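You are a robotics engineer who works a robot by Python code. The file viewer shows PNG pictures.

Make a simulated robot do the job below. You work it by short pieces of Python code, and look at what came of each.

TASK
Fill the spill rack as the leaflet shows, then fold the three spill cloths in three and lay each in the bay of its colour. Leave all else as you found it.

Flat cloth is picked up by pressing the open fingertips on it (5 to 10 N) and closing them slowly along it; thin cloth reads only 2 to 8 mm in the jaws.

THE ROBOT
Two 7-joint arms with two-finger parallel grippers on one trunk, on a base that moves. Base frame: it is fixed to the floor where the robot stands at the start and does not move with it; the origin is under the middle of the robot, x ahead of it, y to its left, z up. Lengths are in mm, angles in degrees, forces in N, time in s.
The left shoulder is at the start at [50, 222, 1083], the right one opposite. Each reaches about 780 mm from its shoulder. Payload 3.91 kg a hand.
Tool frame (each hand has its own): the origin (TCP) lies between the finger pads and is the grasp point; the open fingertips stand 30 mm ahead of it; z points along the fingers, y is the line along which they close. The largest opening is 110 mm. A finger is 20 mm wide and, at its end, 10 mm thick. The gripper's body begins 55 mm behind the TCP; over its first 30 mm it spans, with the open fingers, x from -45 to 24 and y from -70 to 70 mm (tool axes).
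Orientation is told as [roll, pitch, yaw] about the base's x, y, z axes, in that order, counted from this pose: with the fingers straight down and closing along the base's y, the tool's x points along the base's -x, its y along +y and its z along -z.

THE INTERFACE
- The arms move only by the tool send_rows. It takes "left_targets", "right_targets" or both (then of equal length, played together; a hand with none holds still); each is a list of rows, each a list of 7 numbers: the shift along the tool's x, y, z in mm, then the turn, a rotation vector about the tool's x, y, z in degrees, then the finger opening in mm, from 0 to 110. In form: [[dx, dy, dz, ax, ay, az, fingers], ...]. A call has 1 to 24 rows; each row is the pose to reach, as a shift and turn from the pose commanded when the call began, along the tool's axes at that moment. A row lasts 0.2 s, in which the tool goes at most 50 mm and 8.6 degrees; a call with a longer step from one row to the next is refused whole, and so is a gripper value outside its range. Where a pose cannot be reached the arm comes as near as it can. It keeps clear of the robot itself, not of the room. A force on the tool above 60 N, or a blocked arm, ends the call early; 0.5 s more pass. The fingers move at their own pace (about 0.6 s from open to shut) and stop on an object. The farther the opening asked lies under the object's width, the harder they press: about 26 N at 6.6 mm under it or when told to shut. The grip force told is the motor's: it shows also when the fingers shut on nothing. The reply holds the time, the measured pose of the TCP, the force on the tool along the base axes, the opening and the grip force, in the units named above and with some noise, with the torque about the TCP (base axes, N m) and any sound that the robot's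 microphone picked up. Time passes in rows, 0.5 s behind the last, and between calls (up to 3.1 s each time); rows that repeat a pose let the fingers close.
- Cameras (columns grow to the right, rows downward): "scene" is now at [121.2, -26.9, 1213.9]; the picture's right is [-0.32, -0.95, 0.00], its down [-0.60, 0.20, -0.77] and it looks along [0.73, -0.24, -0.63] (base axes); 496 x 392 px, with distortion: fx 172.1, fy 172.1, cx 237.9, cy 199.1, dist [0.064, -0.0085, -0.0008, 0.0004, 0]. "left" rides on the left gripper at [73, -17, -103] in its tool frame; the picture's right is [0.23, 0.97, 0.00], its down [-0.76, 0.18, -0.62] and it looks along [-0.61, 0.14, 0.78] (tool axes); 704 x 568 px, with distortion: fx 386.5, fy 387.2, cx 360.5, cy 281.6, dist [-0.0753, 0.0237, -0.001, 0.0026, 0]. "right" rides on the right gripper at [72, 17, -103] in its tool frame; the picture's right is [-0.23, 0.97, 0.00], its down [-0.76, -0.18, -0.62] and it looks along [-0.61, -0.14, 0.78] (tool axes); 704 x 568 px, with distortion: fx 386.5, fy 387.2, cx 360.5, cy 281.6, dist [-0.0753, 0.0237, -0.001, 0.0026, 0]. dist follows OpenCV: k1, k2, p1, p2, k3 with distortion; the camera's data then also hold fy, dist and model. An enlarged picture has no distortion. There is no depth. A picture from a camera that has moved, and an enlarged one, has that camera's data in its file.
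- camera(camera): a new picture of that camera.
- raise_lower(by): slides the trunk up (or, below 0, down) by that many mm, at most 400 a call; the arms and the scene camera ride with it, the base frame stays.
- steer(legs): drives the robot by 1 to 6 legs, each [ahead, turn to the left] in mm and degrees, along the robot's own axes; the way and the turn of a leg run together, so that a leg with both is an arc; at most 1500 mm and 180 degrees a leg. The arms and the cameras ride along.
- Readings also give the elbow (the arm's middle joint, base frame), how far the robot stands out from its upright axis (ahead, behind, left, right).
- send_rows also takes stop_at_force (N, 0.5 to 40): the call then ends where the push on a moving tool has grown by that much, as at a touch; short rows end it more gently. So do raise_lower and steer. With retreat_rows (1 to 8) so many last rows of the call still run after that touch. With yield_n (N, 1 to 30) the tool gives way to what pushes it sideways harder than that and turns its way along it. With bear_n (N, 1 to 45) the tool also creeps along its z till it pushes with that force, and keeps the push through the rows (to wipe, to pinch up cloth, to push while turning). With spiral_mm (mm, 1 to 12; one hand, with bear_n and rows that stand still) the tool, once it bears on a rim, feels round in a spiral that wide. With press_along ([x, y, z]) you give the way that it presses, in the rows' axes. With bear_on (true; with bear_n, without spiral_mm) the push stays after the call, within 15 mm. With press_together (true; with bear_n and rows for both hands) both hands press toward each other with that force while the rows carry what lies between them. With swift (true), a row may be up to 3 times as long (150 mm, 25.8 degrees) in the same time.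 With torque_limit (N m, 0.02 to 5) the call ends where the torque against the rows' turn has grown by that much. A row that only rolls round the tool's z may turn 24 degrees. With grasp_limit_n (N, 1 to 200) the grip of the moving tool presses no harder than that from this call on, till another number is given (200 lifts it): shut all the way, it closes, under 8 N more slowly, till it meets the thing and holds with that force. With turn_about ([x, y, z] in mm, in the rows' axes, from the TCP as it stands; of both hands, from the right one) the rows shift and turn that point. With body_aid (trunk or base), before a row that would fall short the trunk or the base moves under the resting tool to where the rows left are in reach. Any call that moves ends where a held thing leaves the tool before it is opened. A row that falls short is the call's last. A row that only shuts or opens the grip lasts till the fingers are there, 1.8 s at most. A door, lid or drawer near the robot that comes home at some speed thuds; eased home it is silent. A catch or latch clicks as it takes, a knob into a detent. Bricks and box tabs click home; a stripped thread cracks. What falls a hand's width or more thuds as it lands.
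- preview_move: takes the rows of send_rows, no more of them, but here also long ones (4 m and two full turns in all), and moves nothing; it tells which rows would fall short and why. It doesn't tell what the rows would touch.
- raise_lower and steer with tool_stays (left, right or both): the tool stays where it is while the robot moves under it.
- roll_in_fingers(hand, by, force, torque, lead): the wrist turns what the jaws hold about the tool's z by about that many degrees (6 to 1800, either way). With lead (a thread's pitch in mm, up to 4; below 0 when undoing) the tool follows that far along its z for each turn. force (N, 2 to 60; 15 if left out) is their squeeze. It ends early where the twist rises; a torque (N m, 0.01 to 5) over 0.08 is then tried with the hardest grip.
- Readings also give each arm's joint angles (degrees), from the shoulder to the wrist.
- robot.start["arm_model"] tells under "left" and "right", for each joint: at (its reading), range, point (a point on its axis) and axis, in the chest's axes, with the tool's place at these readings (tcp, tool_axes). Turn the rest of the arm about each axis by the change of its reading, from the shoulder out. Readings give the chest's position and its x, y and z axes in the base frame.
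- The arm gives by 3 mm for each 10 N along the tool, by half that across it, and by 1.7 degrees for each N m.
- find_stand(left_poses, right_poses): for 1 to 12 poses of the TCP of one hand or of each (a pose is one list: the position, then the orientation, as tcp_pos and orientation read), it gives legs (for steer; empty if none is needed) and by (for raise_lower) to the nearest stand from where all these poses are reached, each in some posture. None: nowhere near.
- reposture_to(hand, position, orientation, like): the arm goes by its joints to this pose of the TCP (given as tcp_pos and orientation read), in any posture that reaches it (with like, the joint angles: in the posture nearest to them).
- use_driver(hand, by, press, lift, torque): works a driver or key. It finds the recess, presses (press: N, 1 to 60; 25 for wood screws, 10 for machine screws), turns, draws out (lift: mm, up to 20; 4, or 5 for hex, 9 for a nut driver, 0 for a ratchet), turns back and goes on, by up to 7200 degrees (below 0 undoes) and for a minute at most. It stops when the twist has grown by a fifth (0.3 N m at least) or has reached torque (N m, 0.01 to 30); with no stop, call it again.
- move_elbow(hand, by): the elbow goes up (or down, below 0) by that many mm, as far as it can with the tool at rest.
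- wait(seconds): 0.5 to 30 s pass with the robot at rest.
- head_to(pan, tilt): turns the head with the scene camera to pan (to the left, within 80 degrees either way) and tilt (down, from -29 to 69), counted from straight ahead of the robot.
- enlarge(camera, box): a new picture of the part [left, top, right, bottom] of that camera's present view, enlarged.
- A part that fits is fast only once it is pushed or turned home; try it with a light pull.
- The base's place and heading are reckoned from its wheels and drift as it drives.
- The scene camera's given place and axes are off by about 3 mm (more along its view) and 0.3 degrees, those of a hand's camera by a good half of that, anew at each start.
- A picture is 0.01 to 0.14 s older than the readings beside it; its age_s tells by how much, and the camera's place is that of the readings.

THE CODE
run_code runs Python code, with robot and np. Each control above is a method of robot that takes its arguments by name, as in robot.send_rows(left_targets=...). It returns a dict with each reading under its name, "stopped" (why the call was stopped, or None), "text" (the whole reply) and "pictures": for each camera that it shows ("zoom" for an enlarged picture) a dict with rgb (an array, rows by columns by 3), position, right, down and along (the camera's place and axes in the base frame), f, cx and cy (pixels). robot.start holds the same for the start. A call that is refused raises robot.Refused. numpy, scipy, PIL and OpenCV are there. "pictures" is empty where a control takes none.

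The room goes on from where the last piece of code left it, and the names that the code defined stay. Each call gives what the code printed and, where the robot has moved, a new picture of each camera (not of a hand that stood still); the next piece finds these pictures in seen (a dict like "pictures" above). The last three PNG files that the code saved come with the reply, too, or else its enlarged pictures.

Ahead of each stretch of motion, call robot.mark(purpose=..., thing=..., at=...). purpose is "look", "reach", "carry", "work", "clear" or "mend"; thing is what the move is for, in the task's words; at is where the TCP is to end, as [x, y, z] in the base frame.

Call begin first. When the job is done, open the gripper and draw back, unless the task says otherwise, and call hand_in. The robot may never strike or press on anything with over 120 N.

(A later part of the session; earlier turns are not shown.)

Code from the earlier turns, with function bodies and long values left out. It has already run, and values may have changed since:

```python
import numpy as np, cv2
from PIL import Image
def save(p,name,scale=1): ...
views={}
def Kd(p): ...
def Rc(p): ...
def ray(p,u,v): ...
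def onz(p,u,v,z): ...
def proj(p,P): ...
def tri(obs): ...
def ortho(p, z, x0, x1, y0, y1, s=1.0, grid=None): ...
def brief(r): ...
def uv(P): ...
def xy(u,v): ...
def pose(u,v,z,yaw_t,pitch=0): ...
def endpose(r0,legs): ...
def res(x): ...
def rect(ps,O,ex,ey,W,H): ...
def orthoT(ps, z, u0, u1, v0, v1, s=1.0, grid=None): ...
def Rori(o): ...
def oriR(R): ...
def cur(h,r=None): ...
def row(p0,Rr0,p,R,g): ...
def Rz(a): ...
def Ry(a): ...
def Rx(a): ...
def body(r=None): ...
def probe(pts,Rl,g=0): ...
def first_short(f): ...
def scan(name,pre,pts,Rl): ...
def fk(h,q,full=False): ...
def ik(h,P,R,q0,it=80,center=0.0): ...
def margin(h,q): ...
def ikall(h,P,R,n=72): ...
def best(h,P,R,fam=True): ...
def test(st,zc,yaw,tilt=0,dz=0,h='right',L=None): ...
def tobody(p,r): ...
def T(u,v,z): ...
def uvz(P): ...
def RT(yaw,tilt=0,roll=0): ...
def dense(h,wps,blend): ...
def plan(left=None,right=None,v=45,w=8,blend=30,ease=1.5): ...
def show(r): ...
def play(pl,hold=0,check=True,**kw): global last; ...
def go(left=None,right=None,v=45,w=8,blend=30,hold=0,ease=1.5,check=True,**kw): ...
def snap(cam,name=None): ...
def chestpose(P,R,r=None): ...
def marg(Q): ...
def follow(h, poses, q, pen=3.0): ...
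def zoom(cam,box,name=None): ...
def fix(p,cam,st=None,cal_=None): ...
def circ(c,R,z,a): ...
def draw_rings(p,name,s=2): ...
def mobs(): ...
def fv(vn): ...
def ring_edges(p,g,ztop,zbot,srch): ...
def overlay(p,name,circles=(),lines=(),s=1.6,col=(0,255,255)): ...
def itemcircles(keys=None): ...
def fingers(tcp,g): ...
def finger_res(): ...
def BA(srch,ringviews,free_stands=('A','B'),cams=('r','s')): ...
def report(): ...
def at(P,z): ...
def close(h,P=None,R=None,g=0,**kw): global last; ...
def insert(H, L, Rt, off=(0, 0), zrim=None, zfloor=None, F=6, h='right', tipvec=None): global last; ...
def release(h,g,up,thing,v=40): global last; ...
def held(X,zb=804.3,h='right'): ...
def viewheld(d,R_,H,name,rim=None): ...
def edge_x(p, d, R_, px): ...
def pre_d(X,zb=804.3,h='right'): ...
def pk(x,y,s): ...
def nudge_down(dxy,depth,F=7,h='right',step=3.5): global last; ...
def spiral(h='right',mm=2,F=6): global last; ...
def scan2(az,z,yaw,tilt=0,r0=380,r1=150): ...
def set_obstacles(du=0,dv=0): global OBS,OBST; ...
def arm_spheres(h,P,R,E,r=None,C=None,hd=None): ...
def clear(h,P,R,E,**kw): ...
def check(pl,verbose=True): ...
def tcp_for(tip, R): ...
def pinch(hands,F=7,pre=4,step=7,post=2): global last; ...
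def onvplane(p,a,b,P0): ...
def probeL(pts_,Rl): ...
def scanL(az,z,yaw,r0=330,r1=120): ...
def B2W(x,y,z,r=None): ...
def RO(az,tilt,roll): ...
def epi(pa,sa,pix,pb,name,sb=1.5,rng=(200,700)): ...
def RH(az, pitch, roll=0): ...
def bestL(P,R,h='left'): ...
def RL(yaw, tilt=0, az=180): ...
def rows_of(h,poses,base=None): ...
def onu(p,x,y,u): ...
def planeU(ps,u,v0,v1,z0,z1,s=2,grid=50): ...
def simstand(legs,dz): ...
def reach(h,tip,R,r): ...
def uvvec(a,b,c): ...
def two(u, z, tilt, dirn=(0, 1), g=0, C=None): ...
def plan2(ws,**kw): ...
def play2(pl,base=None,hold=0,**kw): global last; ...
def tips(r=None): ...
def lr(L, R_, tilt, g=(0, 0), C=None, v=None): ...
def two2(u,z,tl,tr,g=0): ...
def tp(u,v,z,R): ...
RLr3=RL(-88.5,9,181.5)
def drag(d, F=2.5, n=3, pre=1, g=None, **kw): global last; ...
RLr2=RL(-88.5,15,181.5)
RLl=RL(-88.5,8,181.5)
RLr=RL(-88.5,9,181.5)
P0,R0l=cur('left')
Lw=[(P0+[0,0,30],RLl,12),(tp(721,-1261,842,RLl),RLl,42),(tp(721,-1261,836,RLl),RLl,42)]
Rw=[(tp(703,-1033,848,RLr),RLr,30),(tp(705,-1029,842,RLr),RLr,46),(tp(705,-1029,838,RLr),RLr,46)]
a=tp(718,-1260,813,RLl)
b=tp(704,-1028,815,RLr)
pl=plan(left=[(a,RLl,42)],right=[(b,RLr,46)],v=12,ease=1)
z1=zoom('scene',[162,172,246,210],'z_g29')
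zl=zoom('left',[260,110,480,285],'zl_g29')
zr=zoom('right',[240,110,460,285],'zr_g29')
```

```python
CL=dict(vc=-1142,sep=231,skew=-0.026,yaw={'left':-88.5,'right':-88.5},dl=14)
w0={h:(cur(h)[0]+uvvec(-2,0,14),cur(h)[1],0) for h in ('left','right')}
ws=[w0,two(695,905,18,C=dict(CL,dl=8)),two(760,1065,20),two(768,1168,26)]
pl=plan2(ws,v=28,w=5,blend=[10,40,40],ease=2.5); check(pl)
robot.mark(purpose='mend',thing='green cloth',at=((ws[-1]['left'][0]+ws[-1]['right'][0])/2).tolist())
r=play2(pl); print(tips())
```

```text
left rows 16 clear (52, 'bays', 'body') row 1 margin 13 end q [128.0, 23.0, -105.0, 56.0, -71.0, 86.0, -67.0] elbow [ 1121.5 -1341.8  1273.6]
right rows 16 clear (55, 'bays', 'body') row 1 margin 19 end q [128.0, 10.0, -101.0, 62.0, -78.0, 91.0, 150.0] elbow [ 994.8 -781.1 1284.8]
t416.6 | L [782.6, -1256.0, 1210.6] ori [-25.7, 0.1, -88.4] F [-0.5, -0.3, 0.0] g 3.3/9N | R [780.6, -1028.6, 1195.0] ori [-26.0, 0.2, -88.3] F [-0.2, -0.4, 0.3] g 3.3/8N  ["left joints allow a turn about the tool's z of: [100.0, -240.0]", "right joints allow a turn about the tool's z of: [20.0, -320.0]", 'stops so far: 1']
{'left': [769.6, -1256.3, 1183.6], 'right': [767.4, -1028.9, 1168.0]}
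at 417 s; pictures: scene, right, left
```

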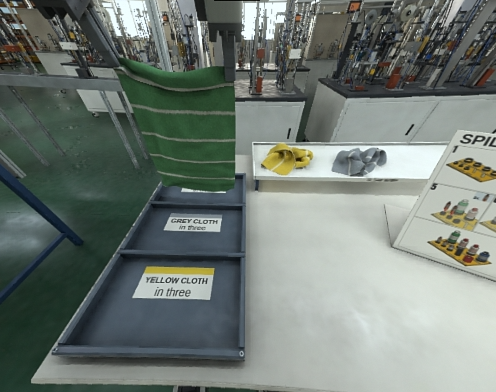

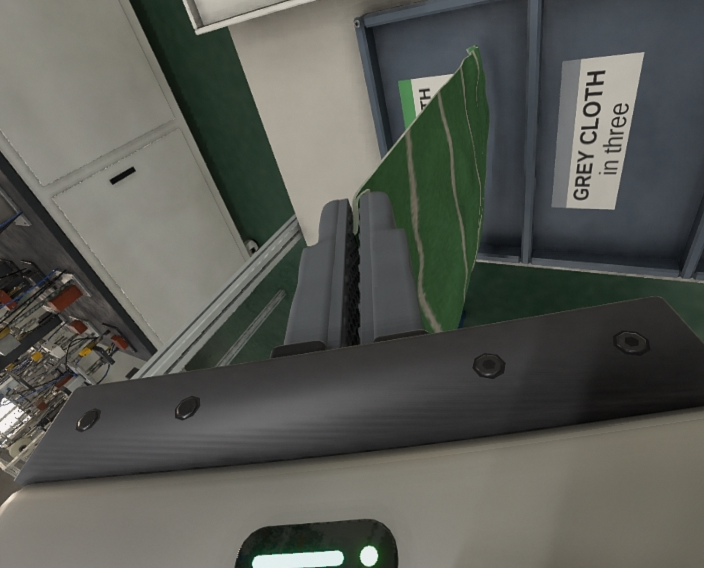

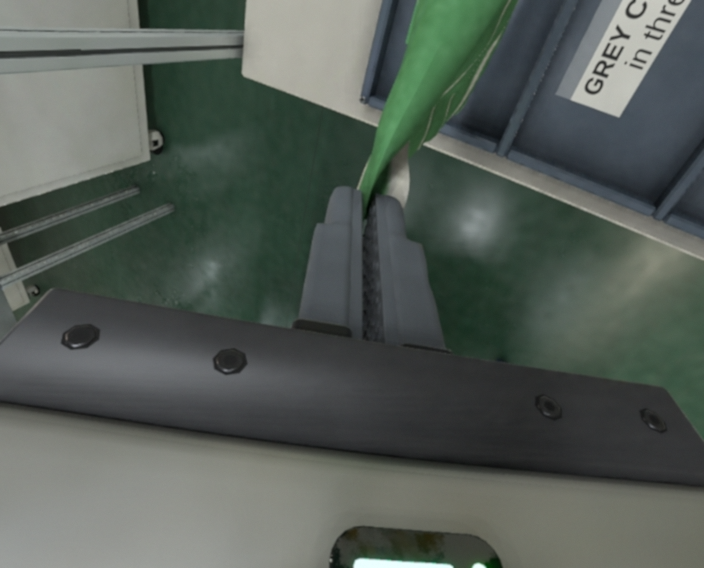

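```python
z1=zoom('scene',[105,55,270,230],'z_g30'); S=fix(z1,'s'); save(z1,'z1.png',1.6)
Image.fromarray(planeU(S,766,-1320,-980,790,1230,s=2.1)).save('p.png')
pr=snap('right','r_g30'); pl_=snap('left','l_g30'); Image.fromarray(np.hstack([pl_['rgb'],pr['rgb']])).save('lr.png')
```

```text
at 420 s; pictures: z1.png, p.png, lr.png
```

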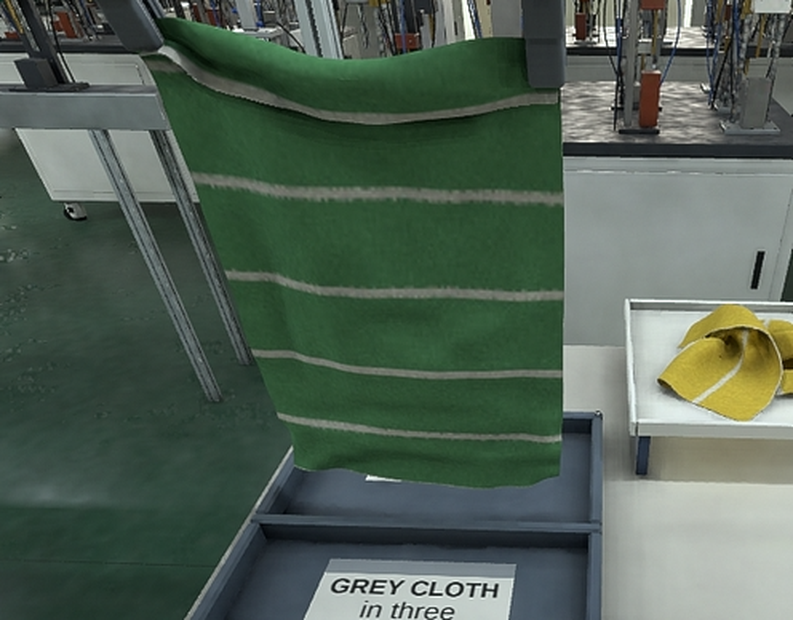

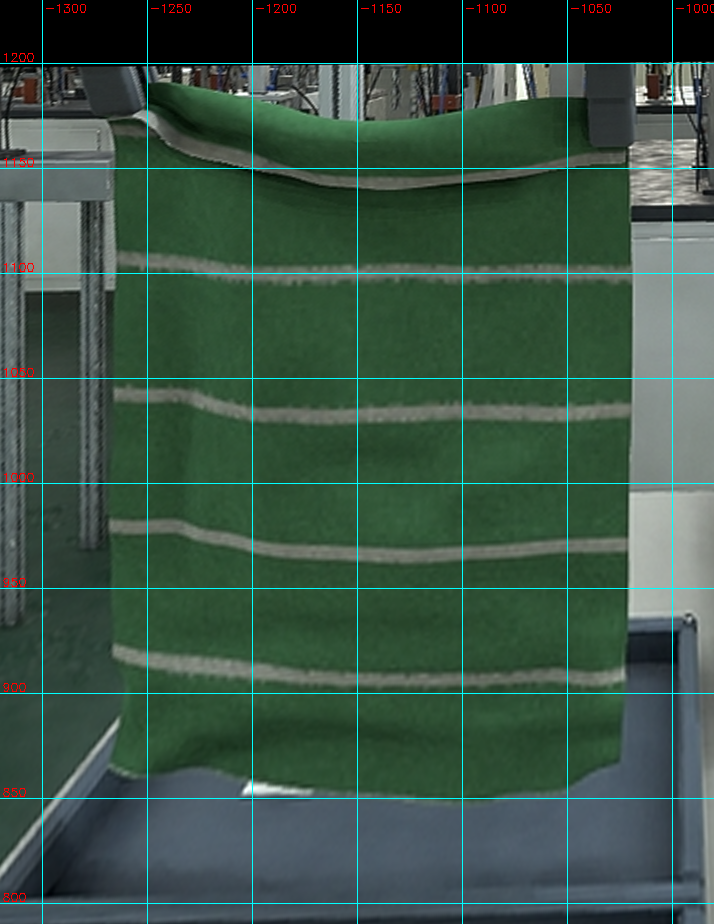

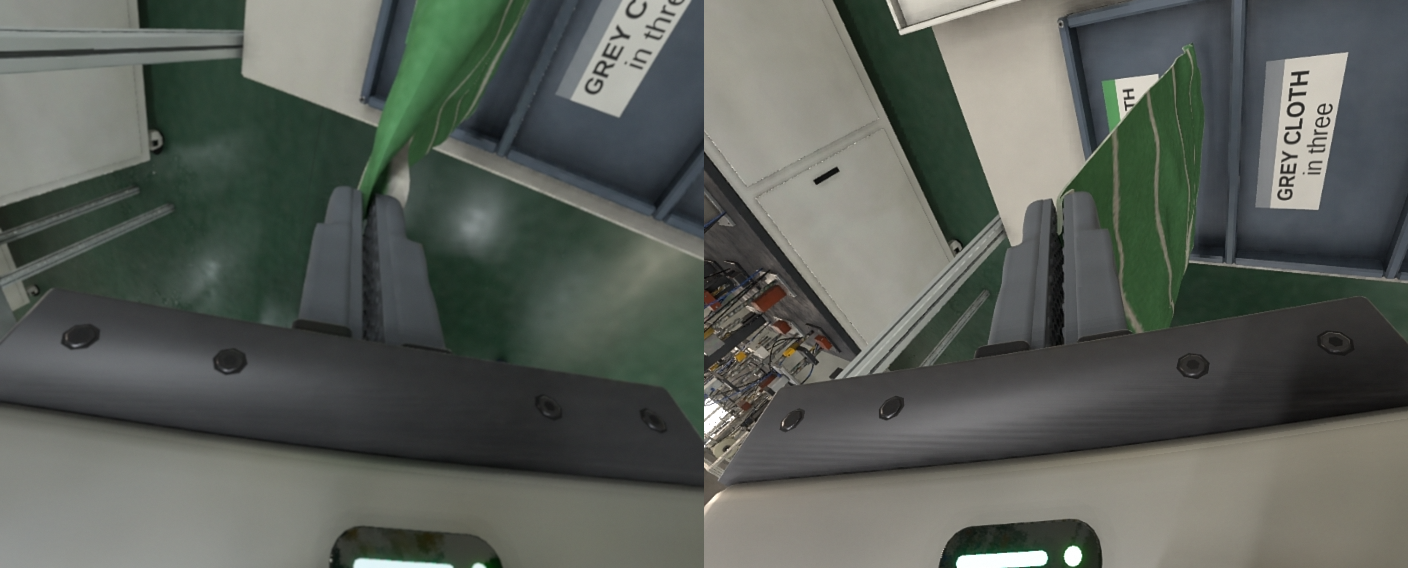

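```python
S=fix(views['z_g30'],'s'); Rr_=fix(views['r_g30'],'r')
X,e=tri([(S,*pk(560,474,1.6)),(Rr_,484,44)]); print('lower right',uvz(X),e)
CL=dict(vc=-1143,sep=236,skew=-0.026,yaw={'left':-88.5,'right':-88.5},dl=10)
ws=[two(779,1150,22),two(779,1130,21),two(751,1118,26),two(710,1073,30),two(642,1005,37)]
pl=plan2(ws,v=18,w=5,blend=10,ease=1.5); check(pl)
robot.mark(purpose='work',thing='green cloth',at=((ws[-1]['left'][0]+ws[-1]['right'][0])/2).tolist())
r=play2(pl); print(tips())
z1=zoom('scene',[135,110,265,230],'z_g31'); S=fix(z1,'s'); save(z1,'z1.png',1.8)
a=orthoT([fix(snap('right','r_g31'),'r')],806,590,830,-1320,-970,s=2.4,grid=50); c=orthoT([S],806,590,830,-1320,-970,s=2.4,grid=50)
Image.fromarray(np.vstack([a,c])).save('o1.png')
```

```text
lower right [  748.2 -1027.2   855.3] [1.3, 1.3]
left rows 14 clear (206, 'bays', 'body') row 14 margin 24 end q [101.0, 16.0, -96.0, 45.0, -93.0, 61.0, -69.0] elbow [ 1057.  -1321.4  1157.6]
right rows 14 clear (174, 'shelf', 'body') row 14 margin 20 end q [109.0, 9.0, -111.0, 57.0, -97.0, 66.0, 152.0] elbow [ 950.  -795.2 1192.1]
t423.9 | L [663.0, -1262.3, 1037.3] ori [-37.1, -0.2, -88.5] F [-0.2, 1.2, 0.0] g 3.3/10N | R [657.7, -1022.9, 1026.4] ori [-36.9, 0.2, -88.3] F [0.5, -0.9, 0.3] g 3.3/8N  ["left joints allow a turn about the tool's z of: [100.0, -240.0]", "right joints allow a turn about the tool's z of: [20.0, -320.0]", 'stops so far: 1']
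{'left': [645.0, -1262.9, 1013.4], 'right': [639.7, -1023.4, 1002.4]}
at 425 s; pictures: scene, right, left, z1.png, o1.png
```

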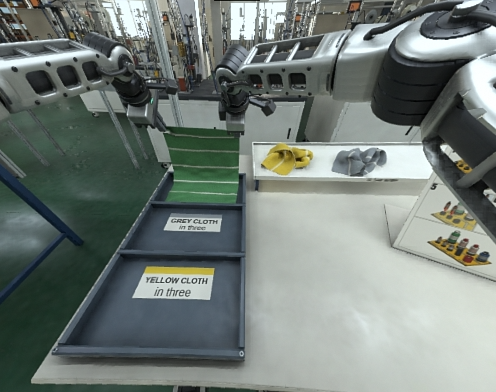

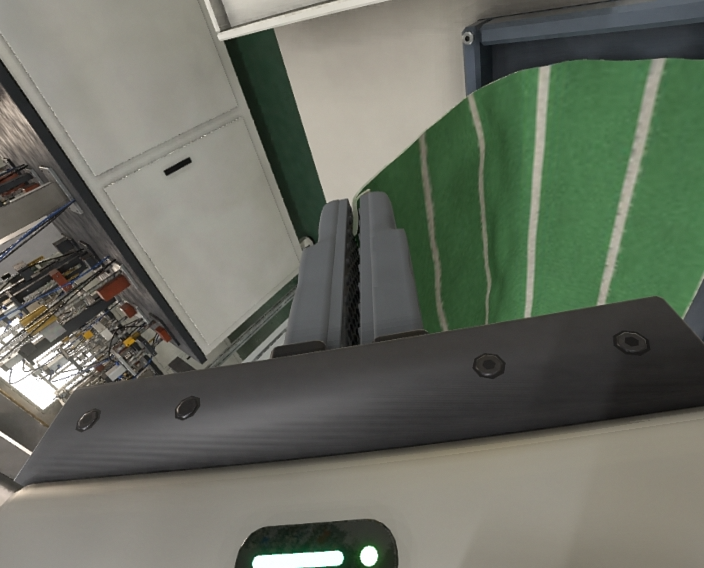

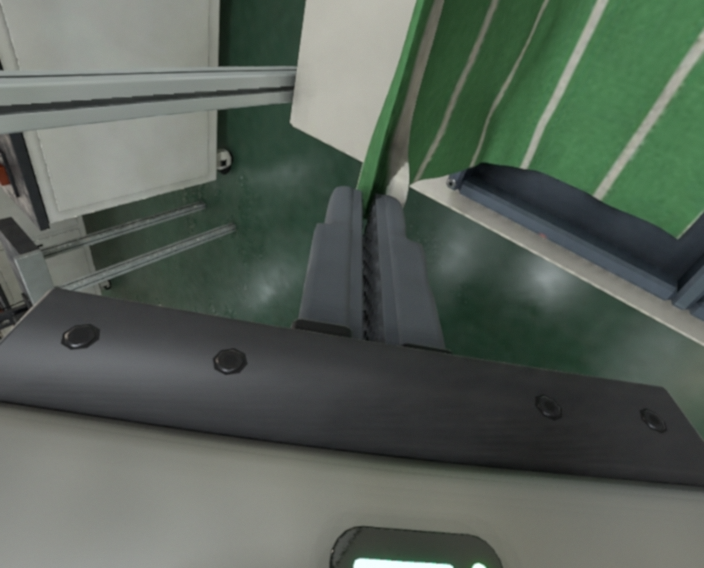

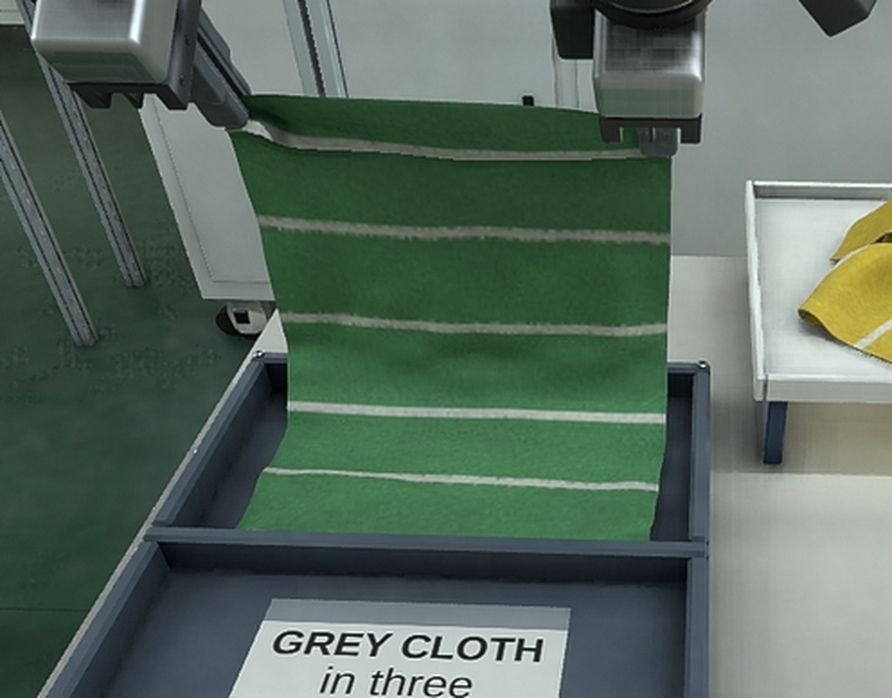

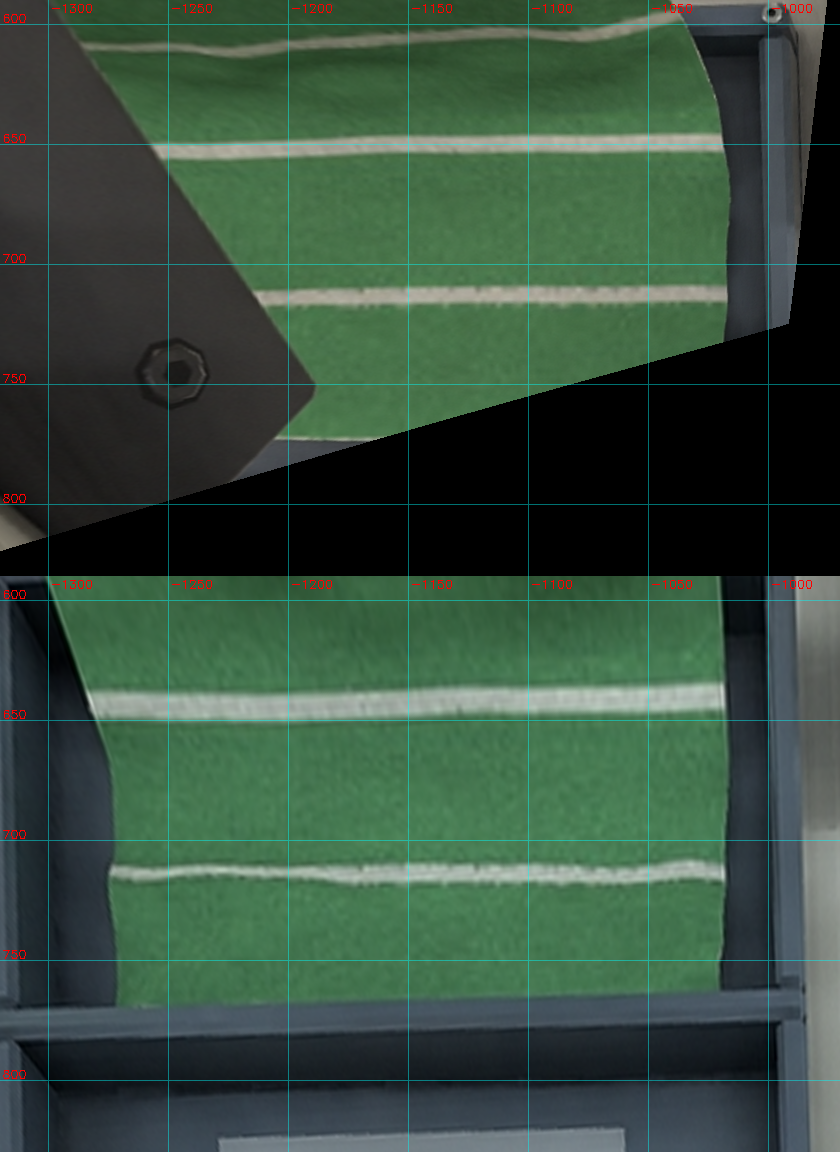

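```python
CL['sep']=234
ws=[two(665,1002,32),two(700,989,24),two(740,946,14),two(773,894,4),two(782,878,2)]
pl=plan2(ws,v=18,w=5,blend=15,ease=1.5); check(pl)
robot.mark(purpose='work',thing='green cloth',at=((ws[-1]['left'][0]+ws[-1]['right'][0])/2).tolist())
r=play2(pl); print(tips())
z1=zoom('scene',[135,140,265,230],'z_g32'); S=fix(z1,'s'); save(z1,'z1.png',1.8)
a=orthoT([fix(snap('right','r_g32'),'r')],809,590,830,-1320,-970,s=2.4,grid=50); b=orthoT([fix(snap('left','l_g32'),'l')],809,590,830,-1320,-970,s=2.4,grid=50)
Image.fromarray(np.vstack([a,b])).save('o1.png')
```

```text
left rows 12 clear (126, 'bays', 'body') row 12 margin 31 end q [96.0, 22.0, -102.0, 57.0, -81.0, 84.0, -67.0] elbow [ 1066.6 -1348.7  1127.9]
right rows 12 clear (111, 'shelf', 'body') row 12 margin 20 end q [102.0, 11.0, -113.0, 64.0, -72.0, 76.0, 150.0] elbow [ 940.4 -788.4 1155.6]
t427.3 | L [786.4, -1259.5, 918.3] ori [-2.1, 0.1, -88.4] F [-1.5, 0.2, -0.6] g 3.3/10N | R [780.0, -1026.9, 908.3] ori [-1.9, 0.0, -88.7] F [-0.3, 0.1, 0.3] g 3.3/8N  ["left joints allow a turn about the tool's z of: [100.0, -240.0]", "right joints allow a turn about the tool's z of: [20.0, -320.0]", 'stops so far: 1']
{'left': [785.3, -1259.5, 888.3], 'right': [779.0, -1026.9, 878.3]}
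at 428 s; pictures: scene, right, left, z1.png, o1.png
```

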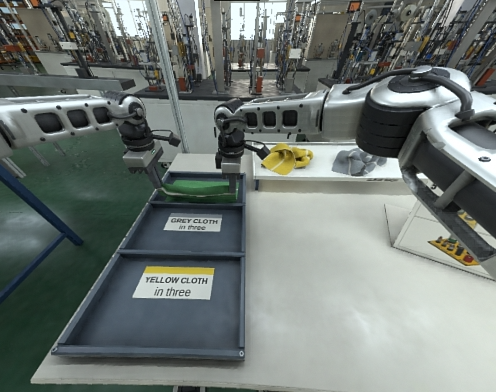

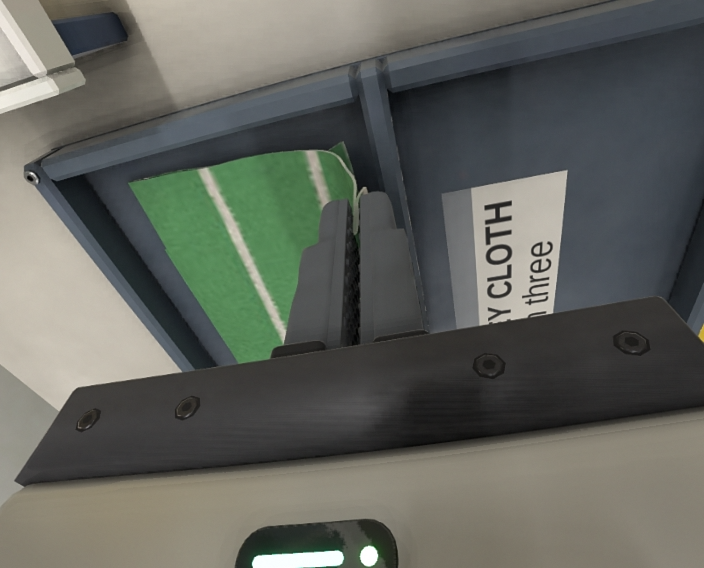

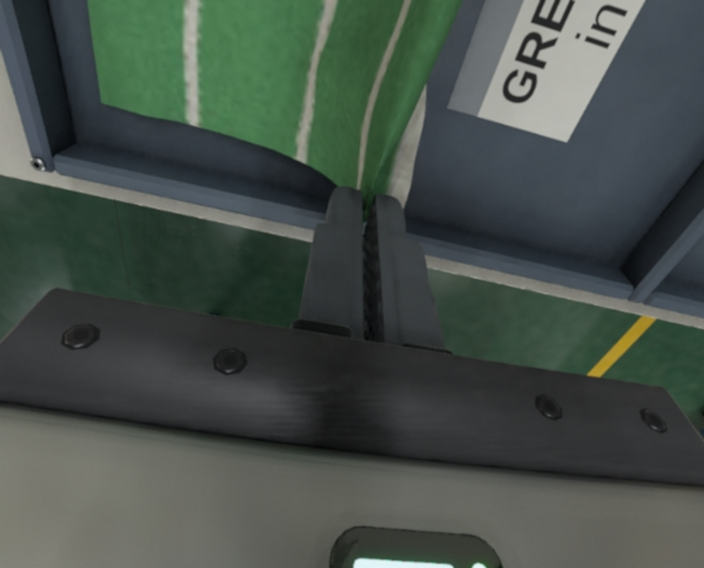

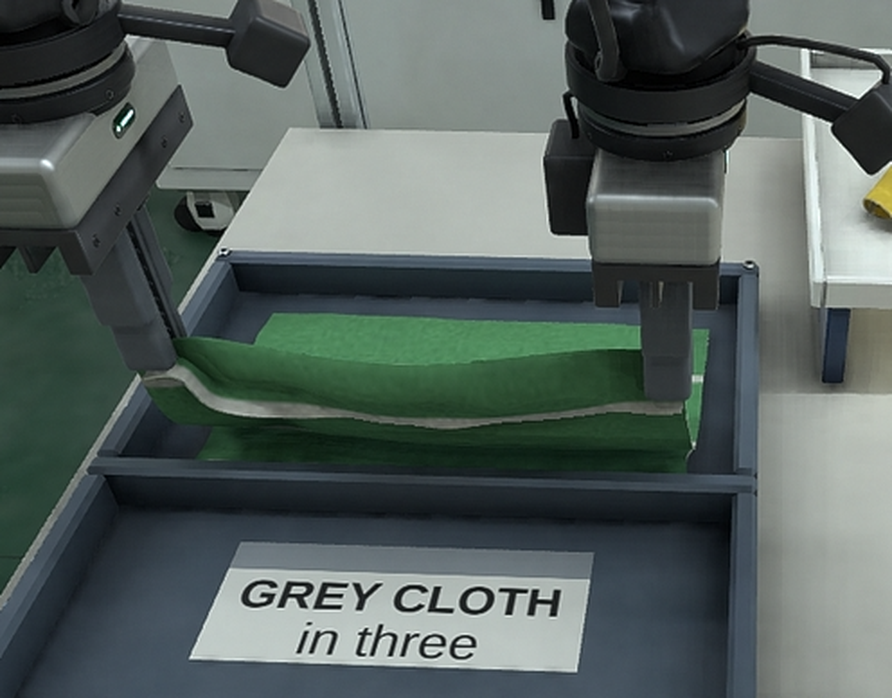

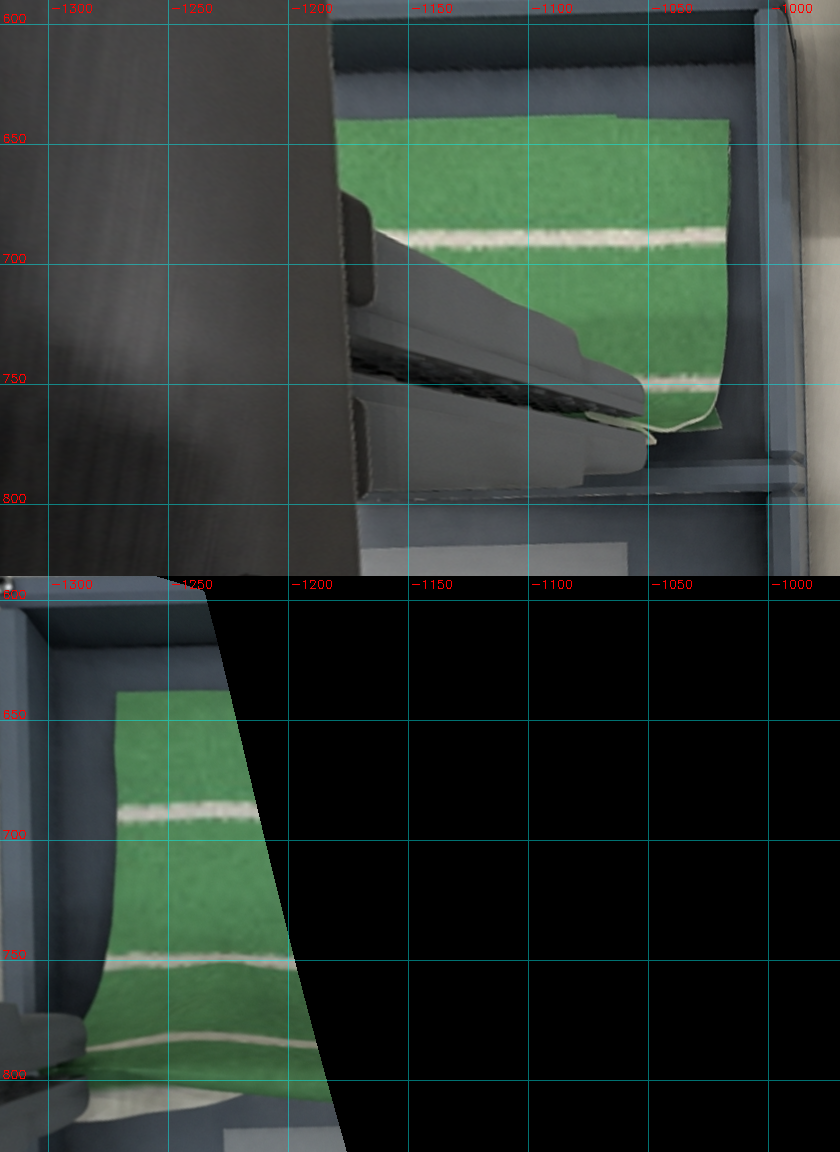

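```python
ws=[two(752,866,6,dirn=(-0.3,1)),two(724,845,10,dirn=(-0.75,0.65)),two(709,823,13,dirn=(-1,0.1))]
pl=plan2(ws,v=13,w=5,blend=10,ease=1.5); check(pl)
for k,g in ((1,30),(2,56),(3,56)):
    w=two(709-2*k,823+2*k,13+k,dirn=(-1,0.1),g=g)
    for h in pl: pl[h].append(w[h])
robot.mark(purpose='work',thing='green cloth',at=((ws[-1]['left'][0]+ws[-1]['right'][0])/2).tolist())
r=play2(pl); print(tips())
z1=zoom('scene',[158,165,250,212],'z_g33'); save(z1,'z1.png',2.2)
a=orthoT([fix(snap('right','r_g33'),'r')],811,590,830,-1320,-970,s=2.4,grid=50); b=orthoT([fix(snap('left','l_g33'),'l')],811,590,830,-1320,-970,s=2.4,grid=50)
Image.fromarray(np.vstack([a,b])).save('o1.png')
```

```text
left rows 10 clear (50, 'bays', 'body') row 10 margin 21 end q [87.0, 8.0, -104.0, 29.0, -81.0, 68.0, -79.0] elbow [ 1036.  -1282.9  1081.1]
right rows 10 clear (48, 'bays', 'body') row 10 margin 22 end q [93.0, 7.0, -112.0, 51.0, -85.0, 67.0, 146.0] elbow [ 936.4 -810.6 1106.3]
t430.8 | L [706.9, -1258.2, 859.2] ori [-15.8, -0.2, -88.6] F [-0.2, 1.3, -0.5] g 56.3/0N | R [705.7, -1025.1, 858.9] ori [-15.9, -0.1, -88.5] F [-0.6, 0.2, 0.2] g 56.1/0N  ["left joints allow a turn about the tool's z of: [90.0, -250.0]", "right joints allow a turn about the tool's z of: [20.0, -320.0]", 'stops so far: 1']
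{'left': [698.8, -1258.5, 830.3], 'right': [697.5, -1025.4, 830.0]}
at 431 s; pictures: scene, right, left, z1.png, o1.png
```

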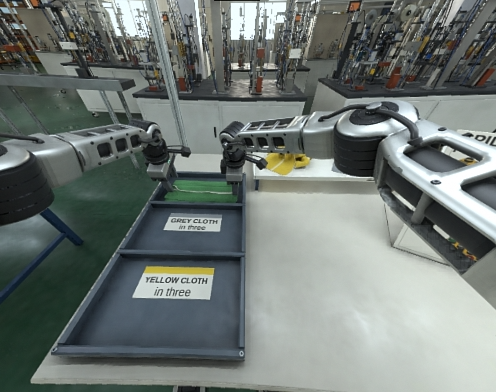

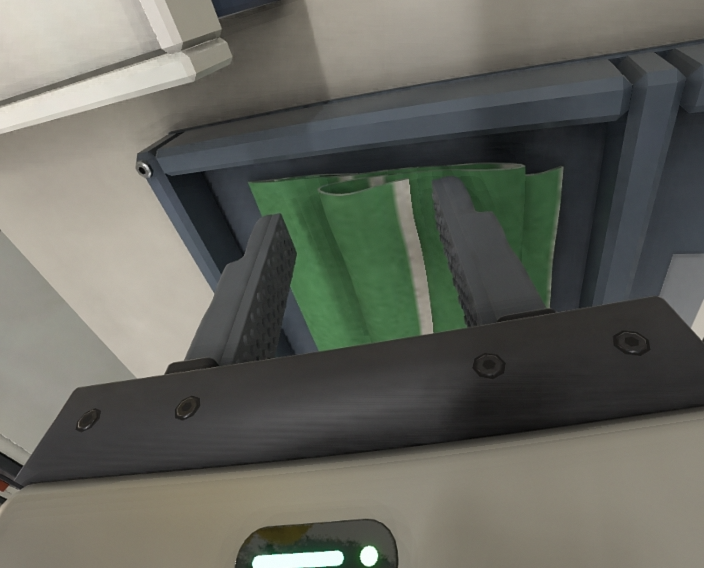

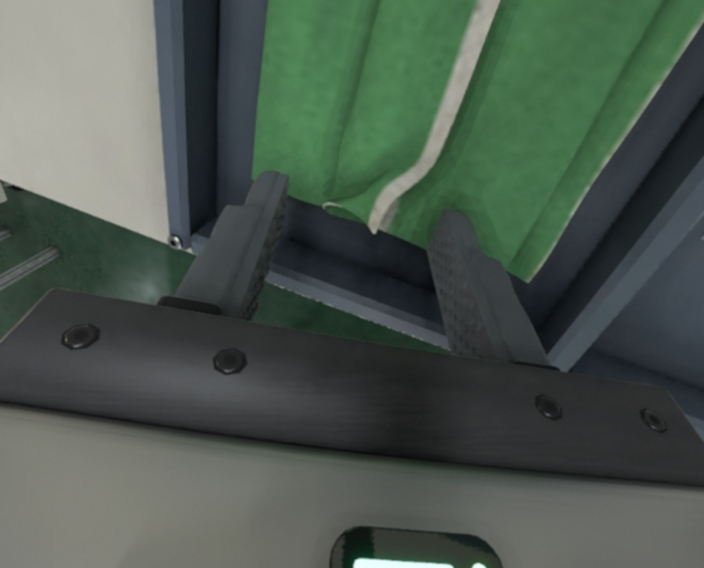

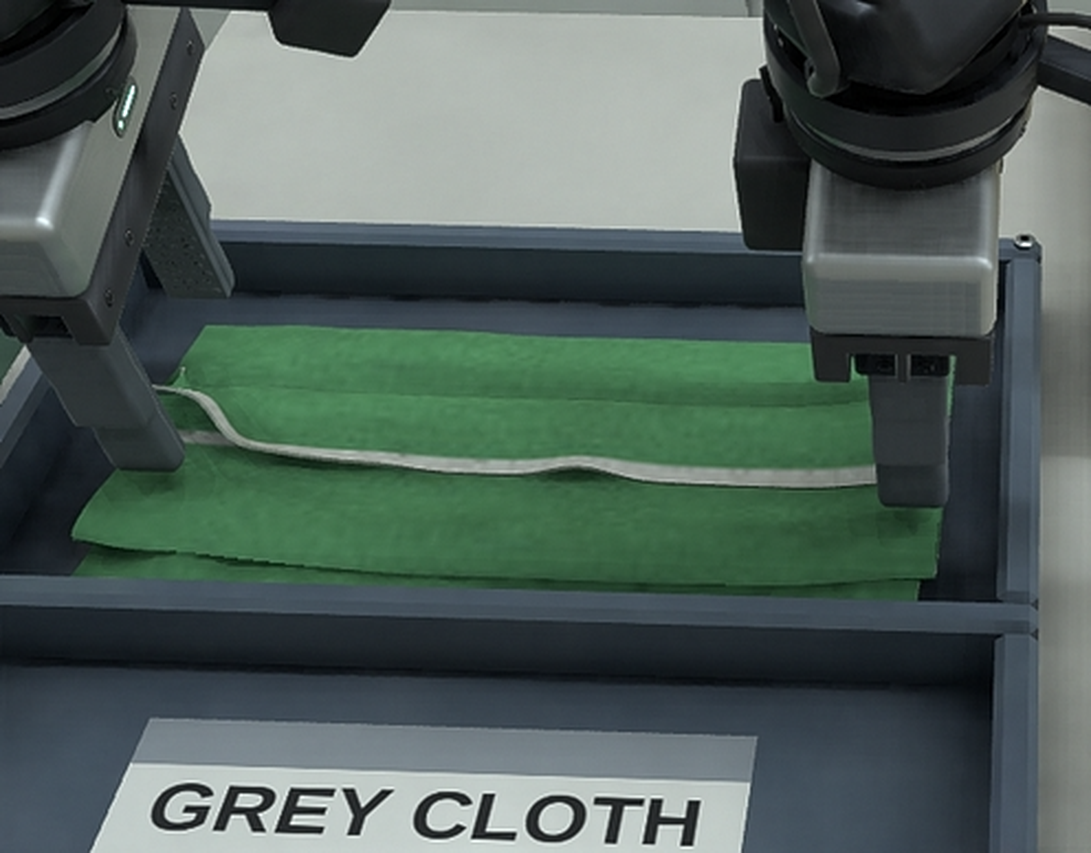

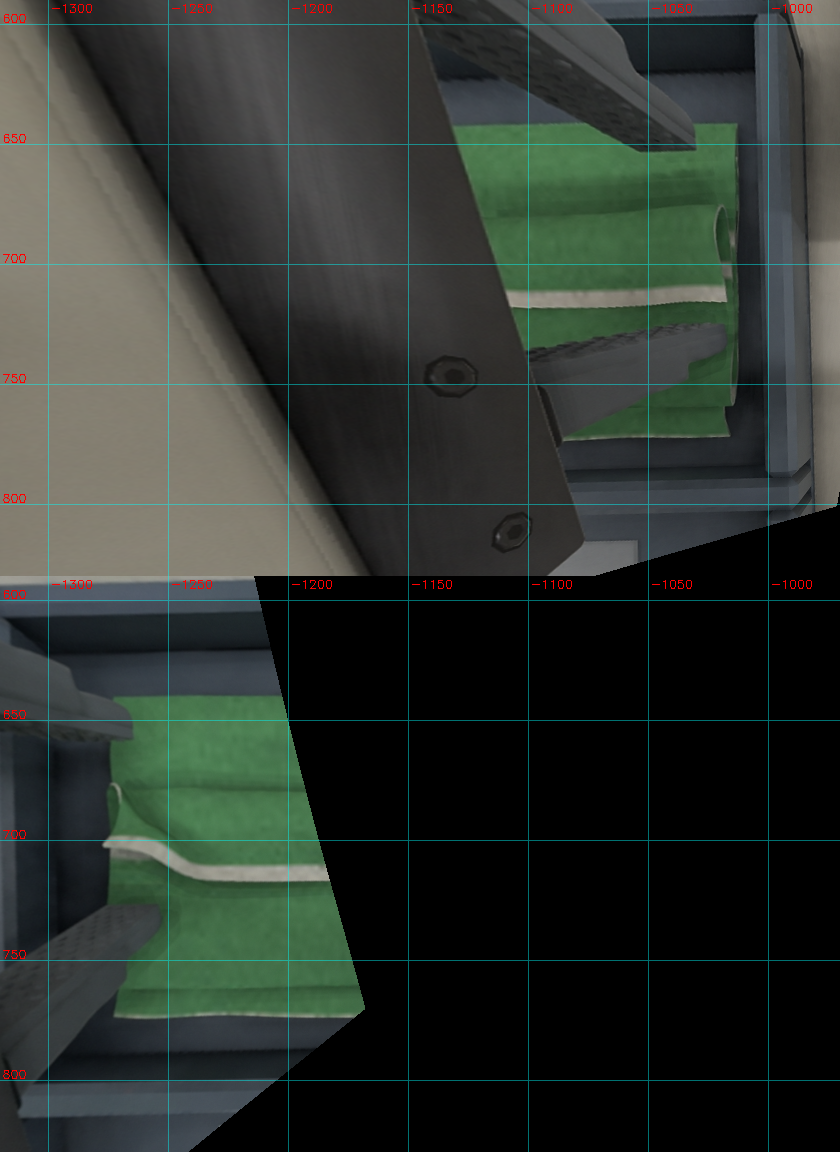

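```python
def near(u,zlow,t,g,vv,C=None):
    # pose of both hands with the near fingertip's inner edge at u and its lowest point at zlow
    tr=np.radians(t); uc=u-g/2*np.cos(tr); zc=zlow+7*np.sin(tr)+g/2*np.sin(tr)
    return lr((uc+2,zc),(uc-2,zc),t,g=(g,g),C=C,v=vv)
ws=[near(726,815,19,60,(-1250,-1034)),near(695,814,27,66,(-1243,-1042)),near(650,814,38,70,(-1243,-1042)),near(652,850,38,70,(-1243,-1042)),near(690,885,28,60,(-1243,-1042))]
pl=plan2(ws,v=12,w=4,blend=6,ease=1.2); check(pl)
robot.mark(purpose='work',thing='green cloth',at=((ws[2]['left'][0]+ws[2]['right'][0])/2).tolist())
r=play2(pl); print(tips())
z1=zoom('scene',[158,165,250,212],'z_g34'); S=fix(z1,'s'); save(z1,'z1.png',2.2)
a=orthoT([fix(snap('right','r_g34'),'r')],811,590,830,-1320,-970,s=2.4,grid=50); b=orthoT([S],811,590,830,-1320,-970,s=2.4,grid=50)
Image.fromarray(np.vstack([a,b])).save('o1.png')
```

```text
left rows 14 clear (42, 'bays', 'body') row 3 margin 28 end q [95.0, 14.0, -103.0, 46.0, -89.0, 59.0, -66.0] elbow [ 1047.  -1313.9  1119.7]
right rows 14 clear (41, 'shelf', 'cam') row 7 margin 12 end q [103.0, 4.0, -119.0, 53.0, -88.0, 61.0, 152.0] elbow [ 943.3 -820.3 1155.8]
t434.4 | L [678.1, -1244.1, 927.9] ori [-28.0, 0.3, -88.5] F [-0.2, 0.0, -1.0] g 59.4/0N | R [677.8, -1044.0, 930.6] ori [-28.0, -0.1, -88.4] F [-0.2, 0.2, 0.6] g 59.8/0N  ["left joints allow a turn about the tool's z of: [100.0, -240.0]", "right joints allow a turn about the tool's z of: [20.0, -320.0]", 'stops so far: 1']
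{'left': [664.0, -1244.3, 901.4], 'right': [663.7, -1044.4, 904.1]}
at 434 s; pictures: scene, right, left, z1.png, o1.png
```

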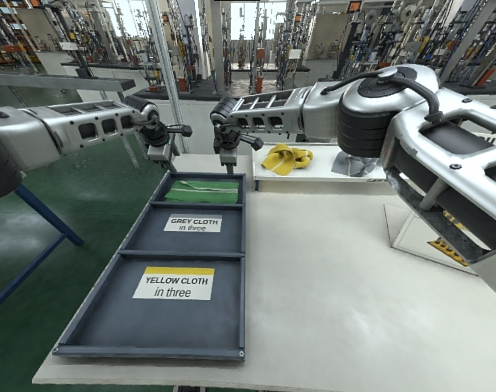

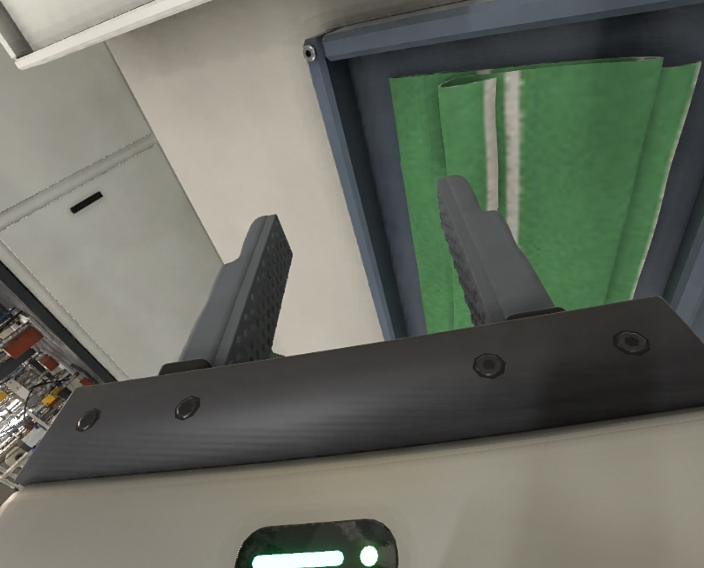

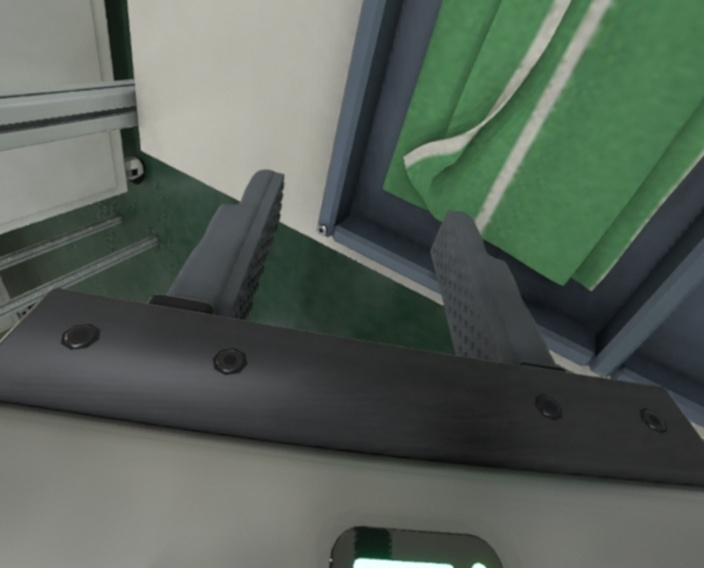

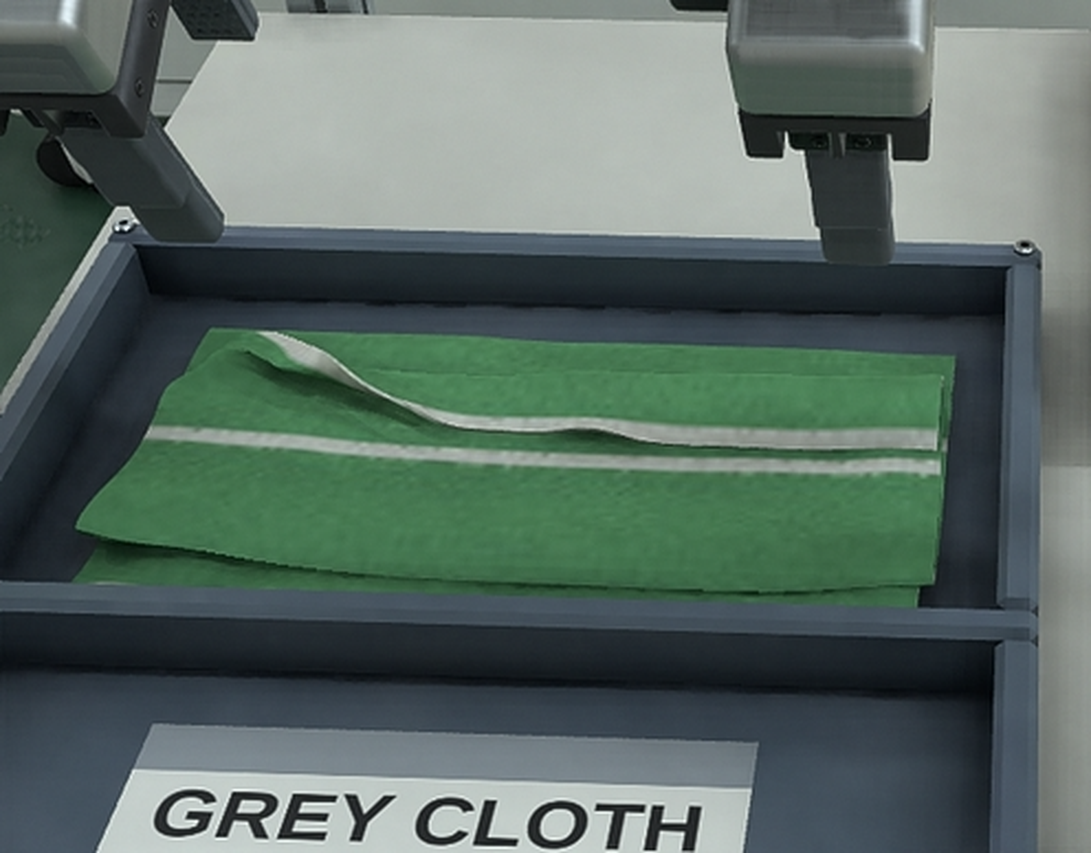

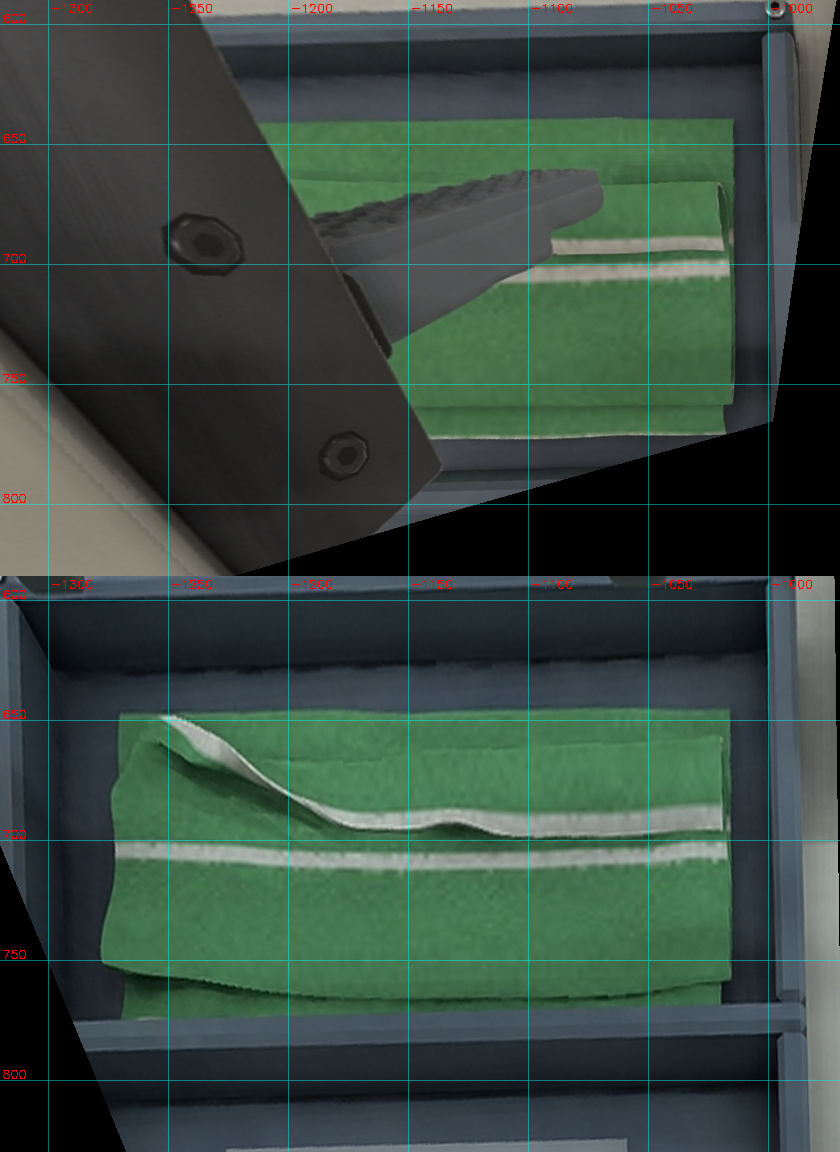

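```python
def low(u,v,zlow,t,yaw=-88.5,az=181.5):
    # shut fingers with their lowest (near) edge at u, zlow
    R=RL(yaw,t,az); tr=np.radians(t); return (tp(u-8*np.cos(tr),v,zlow+8*np.sin(tr),R),R,0)
Lw=[low(700,-1252,850,26),low(694,-1251,816,25),low(664,-1240,815,28),low(662,-1150,815,31)]
Rq=RL(-88.5,20,181.5)
Rw=[(tp(700,-1020,935,Rq),Rq,50),(tp(730,-960,965,Rq),Rq,45),(tp(750,-900,985,Rq),Rq,40),(tp(760,-840,995,Rq),Rq,40)]
pl=plan(left=Lw,right=Rw,v=16,w=4,blend=6,ease=1.2); check(pl)
robot.mark(purpose='work',thing='green cloth',at=Lw[-1][0].tolist())
r=play2(pl); print(tips())
z1=zoom('scene',[158,165,250,212],'z_g35'); S=fix(z1,'s'); save(z1,'z1.png',2.2)
```

```text
left rows 19 clear (27, 'bays', 'body') row 18 margin 24 end q [86.0, 1.0, -107.0, 39.0, -97.0, 49.0, -55.0] elbow [ 1030.1 -1248.9  1074.8]
right rows 19 clear (118, 'bays', 'body') row 1 margin 17 end q [116.0, 48.0, -106.0, 98.0, -90.0, 80.0, 149.0] elbow [ 999.3 -600.8 1190.6]
t438.7 | L [670.9, -1148.5, 846.3] ori [-31.0, -0.4, -88.5] F [0.8, -0.4, 0.7] g 0.0/18N | R [769.1, -836.6, 1023.2] ori [-20.1, 0.0, -88.5] F [0.0, 0.2, -0.8] g 40.6/0N  ["left joints allow a turn about the tool's z of: [110.0, -230.0]", "right joints allow a turn about the tool's z of: [20.0, -320.0]", 'stops so far: 1']
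{'left': [655.5, -1149.1, 820.6], 'right': [758.8, -836.9, 995.0]}
at 439 s; pictures: scene, right, left, z1.png
```

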